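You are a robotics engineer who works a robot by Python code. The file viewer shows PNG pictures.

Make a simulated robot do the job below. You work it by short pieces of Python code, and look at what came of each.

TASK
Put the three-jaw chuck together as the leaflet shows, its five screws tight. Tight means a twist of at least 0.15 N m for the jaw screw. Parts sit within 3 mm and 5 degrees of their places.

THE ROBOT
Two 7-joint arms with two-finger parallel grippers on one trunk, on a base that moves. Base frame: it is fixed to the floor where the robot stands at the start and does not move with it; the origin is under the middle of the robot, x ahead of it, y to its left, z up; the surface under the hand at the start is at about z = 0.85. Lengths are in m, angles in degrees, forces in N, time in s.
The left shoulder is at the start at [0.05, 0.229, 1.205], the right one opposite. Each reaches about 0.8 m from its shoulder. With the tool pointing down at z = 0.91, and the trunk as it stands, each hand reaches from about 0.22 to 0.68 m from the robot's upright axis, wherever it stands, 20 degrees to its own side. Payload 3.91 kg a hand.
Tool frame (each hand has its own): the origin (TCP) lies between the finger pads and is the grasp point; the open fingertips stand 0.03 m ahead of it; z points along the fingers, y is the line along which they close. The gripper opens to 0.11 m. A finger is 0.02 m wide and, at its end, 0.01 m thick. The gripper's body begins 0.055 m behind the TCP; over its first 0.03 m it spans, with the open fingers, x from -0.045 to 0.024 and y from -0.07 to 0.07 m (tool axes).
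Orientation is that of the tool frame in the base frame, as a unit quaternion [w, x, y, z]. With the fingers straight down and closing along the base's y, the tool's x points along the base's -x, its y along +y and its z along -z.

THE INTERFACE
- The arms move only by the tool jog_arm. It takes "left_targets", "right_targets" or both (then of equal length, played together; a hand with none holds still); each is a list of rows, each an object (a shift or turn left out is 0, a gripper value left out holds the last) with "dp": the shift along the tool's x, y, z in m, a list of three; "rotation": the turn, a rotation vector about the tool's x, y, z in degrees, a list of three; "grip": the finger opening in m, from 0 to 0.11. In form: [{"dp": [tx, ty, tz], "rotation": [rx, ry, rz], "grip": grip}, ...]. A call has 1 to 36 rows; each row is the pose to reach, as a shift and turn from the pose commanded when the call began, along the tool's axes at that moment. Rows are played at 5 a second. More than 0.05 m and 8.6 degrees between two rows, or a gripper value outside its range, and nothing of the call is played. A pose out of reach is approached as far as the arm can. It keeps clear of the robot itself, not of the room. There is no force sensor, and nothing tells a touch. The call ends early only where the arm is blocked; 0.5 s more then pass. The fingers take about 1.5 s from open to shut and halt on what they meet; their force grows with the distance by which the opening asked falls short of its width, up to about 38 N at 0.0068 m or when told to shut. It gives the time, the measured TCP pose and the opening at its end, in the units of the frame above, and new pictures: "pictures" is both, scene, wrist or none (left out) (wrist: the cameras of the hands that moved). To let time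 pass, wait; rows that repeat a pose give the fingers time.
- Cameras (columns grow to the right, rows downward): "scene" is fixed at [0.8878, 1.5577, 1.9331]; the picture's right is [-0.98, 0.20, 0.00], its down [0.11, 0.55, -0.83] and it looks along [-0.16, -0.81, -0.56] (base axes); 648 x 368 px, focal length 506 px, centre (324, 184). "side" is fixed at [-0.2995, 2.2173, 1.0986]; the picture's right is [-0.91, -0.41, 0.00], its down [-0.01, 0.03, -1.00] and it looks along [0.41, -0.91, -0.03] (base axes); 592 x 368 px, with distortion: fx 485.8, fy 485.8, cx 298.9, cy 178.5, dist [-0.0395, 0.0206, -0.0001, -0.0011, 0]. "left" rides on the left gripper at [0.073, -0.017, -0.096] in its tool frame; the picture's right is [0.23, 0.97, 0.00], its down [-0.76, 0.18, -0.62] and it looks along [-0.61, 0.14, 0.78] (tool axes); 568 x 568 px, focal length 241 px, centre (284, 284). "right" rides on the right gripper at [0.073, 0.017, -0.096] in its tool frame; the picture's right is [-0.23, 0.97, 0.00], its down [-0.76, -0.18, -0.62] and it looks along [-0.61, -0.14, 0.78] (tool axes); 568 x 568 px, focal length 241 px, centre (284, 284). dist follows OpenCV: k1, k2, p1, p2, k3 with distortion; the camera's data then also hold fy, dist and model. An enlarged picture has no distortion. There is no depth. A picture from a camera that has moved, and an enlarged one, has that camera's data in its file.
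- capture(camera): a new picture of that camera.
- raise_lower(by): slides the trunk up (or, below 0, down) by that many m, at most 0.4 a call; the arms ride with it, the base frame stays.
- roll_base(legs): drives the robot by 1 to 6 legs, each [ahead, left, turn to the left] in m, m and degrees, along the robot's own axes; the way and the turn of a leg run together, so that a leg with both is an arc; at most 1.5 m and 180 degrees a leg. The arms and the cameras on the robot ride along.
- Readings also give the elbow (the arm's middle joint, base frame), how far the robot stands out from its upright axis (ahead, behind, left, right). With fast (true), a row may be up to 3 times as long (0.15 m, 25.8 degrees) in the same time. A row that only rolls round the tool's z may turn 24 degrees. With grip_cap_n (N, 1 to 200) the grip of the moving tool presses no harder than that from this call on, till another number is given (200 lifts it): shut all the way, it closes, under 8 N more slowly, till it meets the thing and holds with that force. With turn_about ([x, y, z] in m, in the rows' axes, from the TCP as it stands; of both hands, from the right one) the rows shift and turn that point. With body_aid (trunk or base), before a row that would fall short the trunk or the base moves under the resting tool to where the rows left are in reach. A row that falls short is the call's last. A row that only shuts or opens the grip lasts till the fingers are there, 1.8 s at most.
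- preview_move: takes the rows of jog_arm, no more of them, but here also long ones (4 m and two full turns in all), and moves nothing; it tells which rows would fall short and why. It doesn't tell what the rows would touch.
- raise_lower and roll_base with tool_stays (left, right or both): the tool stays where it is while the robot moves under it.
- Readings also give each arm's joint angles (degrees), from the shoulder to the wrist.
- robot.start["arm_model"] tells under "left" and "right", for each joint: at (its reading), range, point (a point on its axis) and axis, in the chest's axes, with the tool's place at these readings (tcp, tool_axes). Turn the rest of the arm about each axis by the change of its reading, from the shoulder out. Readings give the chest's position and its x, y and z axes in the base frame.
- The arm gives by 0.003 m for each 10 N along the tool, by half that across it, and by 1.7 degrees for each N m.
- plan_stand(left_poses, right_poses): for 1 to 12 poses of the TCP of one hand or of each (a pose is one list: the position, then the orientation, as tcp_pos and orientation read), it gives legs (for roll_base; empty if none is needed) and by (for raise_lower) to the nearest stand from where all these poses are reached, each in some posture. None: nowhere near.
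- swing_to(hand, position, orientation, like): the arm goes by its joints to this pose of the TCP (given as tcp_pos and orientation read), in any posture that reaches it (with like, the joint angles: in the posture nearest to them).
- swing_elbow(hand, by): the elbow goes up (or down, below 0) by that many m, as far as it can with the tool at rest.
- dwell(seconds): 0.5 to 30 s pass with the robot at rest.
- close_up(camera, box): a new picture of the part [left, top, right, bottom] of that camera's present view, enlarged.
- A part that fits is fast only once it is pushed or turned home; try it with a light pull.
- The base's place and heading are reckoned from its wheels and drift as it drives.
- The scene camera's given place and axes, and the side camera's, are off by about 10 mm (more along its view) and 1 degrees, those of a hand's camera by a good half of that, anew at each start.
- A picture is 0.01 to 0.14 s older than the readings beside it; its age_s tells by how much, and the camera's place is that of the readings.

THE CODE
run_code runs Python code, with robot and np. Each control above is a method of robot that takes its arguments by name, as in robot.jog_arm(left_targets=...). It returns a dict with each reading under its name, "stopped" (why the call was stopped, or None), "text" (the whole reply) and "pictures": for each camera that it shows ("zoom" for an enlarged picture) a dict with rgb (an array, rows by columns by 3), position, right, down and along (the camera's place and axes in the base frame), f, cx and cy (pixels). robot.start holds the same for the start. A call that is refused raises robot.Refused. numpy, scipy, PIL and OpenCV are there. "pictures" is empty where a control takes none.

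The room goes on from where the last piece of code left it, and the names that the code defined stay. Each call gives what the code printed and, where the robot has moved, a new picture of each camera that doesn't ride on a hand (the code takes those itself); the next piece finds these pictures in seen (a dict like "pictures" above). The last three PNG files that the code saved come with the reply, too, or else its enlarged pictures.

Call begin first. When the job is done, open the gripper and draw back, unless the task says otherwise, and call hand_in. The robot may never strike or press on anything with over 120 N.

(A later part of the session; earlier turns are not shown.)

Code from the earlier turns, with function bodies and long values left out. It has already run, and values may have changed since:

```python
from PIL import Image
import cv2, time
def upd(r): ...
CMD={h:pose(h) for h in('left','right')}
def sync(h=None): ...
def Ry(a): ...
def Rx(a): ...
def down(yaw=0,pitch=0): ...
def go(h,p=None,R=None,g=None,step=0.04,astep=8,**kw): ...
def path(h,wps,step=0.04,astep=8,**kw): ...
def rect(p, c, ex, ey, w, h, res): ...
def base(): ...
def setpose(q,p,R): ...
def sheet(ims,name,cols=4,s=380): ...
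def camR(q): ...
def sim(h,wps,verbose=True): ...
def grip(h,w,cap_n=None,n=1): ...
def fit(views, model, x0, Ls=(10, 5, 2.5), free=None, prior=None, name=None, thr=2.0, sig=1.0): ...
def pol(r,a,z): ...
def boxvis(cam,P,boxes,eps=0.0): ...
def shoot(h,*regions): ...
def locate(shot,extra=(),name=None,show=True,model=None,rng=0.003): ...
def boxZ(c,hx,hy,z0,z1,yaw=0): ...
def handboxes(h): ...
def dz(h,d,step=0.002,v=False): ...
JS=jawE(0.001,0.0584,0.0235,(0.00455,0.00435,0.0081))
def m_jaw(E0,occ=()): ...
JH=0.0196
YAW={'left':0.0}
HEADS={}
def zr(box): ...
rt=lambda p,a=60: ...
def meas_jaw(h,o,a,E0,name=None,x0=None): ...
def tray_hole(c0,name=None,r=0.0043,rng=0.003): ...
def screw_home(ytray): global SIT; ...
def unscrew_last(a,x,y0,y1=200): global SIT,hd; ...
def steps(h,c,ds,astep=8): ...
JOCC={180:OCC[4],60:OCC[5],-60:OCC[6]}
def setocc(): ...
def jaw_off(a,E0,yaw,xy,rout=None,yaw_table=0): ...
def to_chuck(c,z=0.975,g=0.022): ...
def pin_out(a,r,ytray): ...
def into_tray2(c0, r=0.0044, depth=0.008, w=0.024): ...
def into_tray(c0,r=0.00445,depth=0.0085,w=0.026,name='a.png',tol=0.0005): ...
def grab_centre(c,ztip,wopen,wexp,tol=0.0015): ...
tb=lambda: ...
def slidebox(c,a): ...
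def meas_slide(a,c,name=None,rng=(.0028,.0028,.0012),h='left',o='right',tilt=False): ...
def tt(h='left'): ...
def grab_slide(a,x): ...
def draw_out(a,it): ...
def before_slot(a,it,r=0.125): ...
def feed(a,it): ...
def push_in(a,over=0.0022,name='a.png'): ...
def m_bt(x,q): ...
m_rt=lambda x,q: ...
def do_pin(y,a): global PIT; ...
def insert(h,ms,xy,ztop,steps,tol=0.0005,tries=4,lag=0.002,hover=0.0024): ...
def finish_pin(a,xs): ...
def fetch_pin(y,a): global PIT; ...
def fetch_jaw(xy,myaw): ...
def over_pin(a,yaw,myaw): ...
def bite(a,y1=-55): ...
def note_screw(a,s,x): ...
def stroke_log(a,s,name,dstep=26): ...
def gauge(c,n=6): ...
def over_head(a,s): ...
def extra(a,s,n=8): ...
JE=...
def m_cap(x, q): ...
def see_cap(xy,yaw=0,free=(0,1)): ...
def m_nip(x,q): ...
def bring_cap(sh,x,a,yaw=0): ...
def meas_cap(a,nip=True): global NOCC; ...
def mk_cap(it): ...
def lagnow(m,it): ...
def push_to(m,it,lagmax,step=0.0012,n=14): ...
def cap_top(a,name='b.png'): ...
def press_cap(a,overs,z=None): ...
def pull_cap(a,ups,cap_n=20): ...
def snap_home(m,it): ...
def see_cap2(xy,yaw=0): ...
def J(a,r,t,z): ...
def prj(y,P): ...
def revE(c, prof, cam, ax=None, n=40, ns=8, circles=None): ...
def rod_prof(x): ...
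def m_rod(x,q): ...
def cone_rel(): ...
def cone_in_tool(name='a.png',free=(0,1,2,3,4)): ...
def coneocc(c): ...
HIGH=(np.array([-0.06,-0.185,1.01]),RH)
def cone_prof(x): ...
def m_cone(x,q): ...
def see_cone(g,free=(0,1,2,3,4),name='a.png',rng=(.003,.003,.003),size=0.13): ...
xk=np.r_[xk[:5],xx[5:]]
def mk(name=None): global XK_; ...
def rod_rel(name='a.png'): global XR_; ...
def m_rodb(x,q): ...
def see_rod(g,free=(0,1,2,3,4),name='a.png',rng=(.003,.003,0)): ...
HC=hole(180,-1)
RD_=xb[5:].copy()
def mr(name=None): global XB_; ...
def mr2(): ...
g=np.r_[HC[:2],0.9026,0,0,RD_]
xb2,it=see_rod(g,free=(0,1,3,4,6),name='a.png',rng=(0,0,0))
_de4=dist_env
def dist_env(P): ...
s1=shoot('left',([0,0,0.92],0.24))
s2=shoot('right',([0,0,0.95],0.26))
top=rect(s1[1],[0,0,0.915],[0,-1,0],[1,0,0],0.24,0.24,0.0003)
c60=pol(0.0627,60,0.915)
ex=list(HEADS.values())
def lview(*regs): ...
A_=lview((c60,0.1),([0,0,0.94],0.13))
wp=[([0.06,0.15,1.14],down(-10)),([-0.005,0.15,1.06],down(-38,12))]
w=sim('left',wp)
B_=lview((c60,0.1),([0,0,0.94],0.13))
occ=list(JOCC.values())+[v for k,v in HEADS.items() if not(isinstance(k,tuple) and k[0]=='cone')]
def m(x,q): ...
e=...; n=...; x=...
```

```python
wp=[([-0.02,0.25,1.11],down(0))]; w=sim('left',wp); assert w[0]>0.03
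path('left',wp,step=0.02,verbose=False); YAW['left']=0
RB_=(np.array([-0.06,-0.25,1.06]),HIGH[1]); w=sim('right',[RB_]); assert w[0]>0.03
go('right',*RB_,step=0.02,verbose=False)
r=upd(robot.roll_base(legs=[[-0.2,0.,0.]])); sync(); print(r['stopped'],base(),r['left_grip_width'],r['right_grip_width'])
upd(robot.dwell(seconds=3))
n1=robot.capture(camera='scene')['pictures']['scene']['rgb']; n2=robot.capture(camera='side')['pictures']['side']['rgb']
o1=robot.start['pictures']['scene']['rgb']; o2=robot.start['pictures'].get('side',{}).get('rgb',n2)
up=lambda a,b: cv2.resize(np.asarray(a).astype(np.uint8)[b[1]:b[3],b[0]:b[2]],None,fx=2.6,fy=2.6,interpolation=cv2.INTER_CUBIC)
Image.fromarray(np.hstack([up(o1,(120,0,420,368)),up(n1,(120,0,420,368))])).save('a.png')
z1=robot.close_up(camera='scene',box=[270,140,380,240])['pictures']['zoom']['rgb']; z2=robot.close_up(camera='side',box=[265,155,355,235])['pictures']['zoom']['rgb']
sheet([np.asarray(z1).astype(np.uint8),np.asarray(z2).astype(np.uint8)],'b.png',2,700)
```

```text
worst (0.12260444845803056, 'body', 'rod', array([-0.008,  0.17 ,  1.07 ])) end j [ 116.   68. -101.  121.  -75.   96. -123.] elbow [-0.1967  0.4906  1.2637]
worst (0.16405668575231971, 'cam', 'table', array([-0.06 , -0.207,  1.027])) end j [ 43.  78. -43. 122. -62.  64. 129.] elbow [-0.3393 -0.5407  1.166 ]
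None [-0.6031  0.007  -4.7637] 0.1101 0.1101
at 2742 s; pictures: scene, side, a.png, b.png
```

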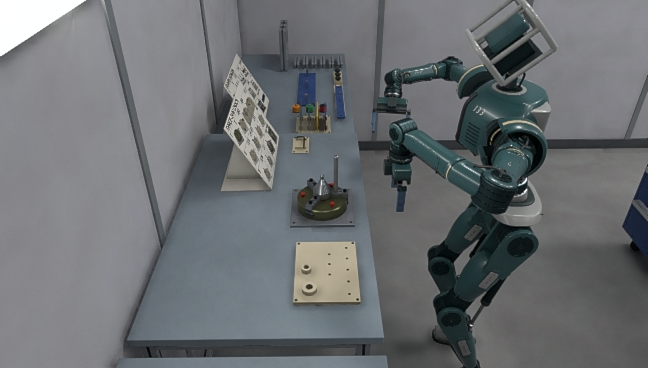

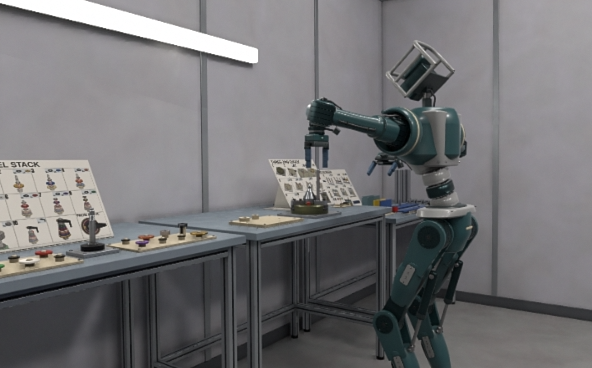

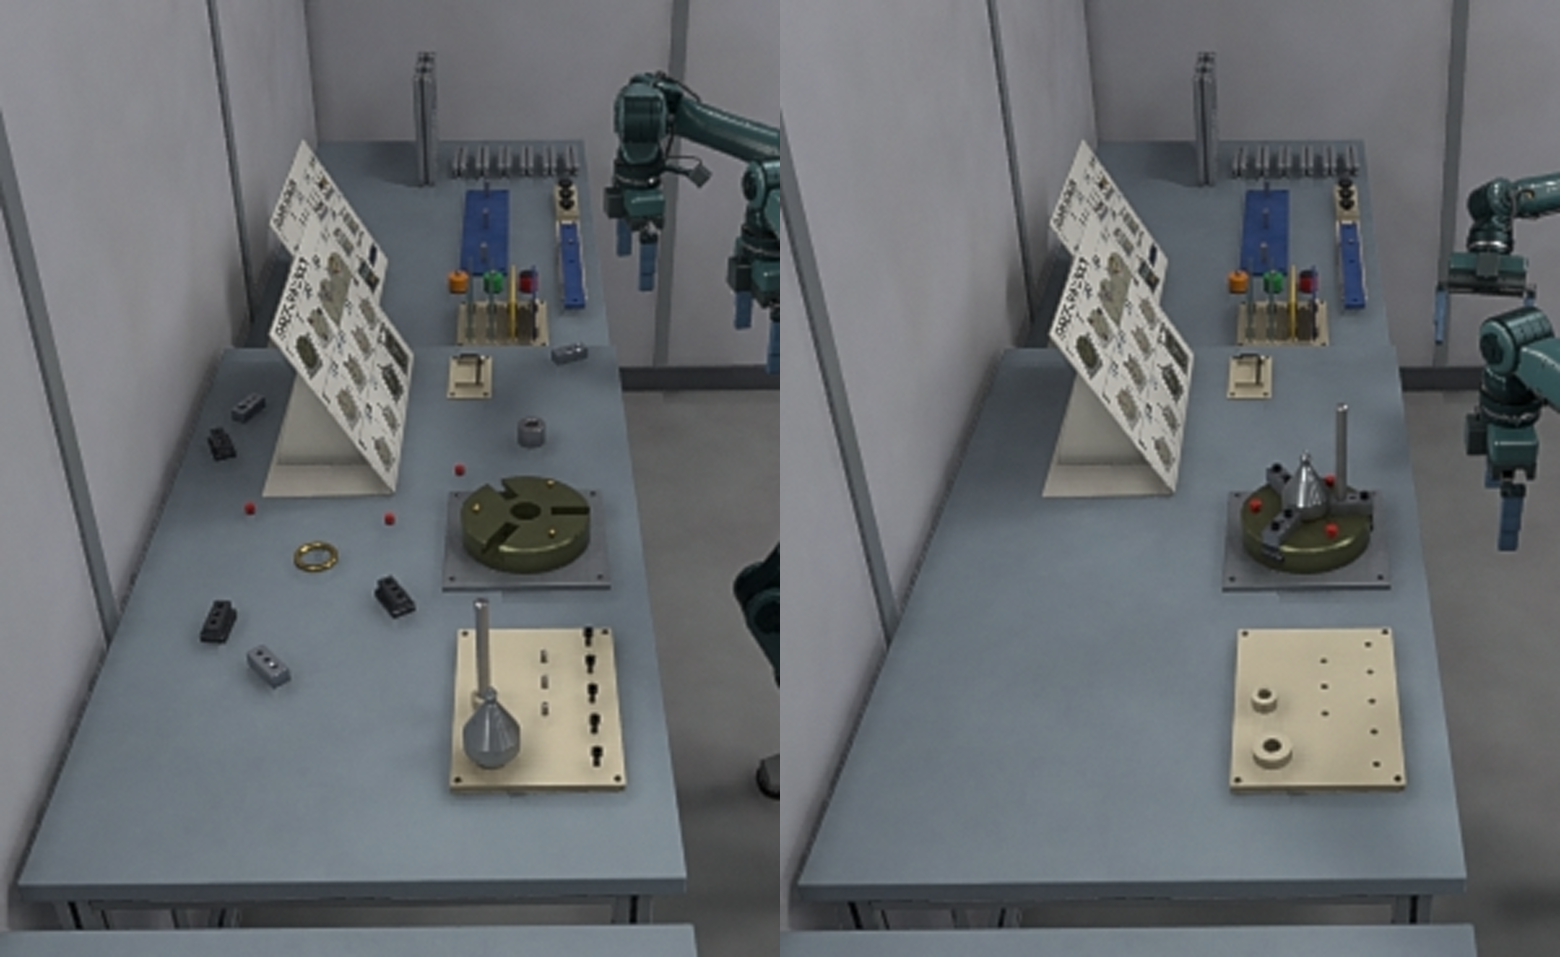

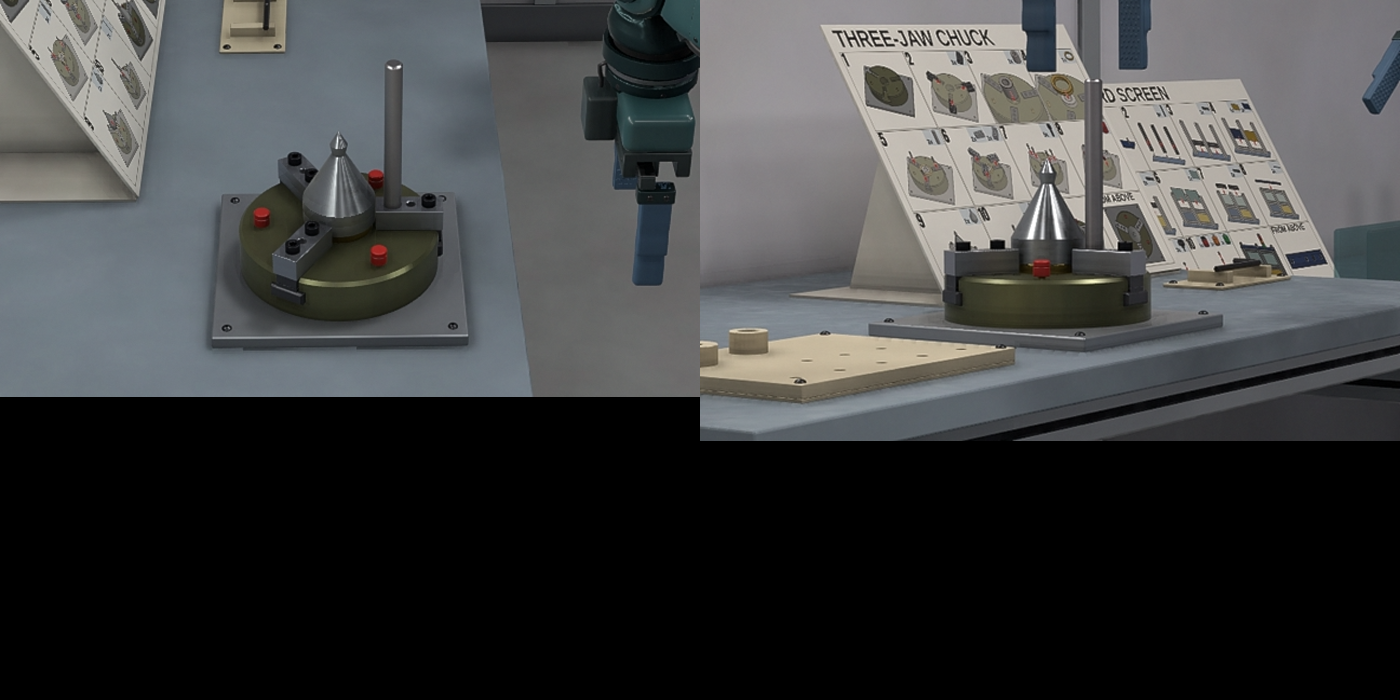

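Request:
hand_in()

```text
Handed in.
```

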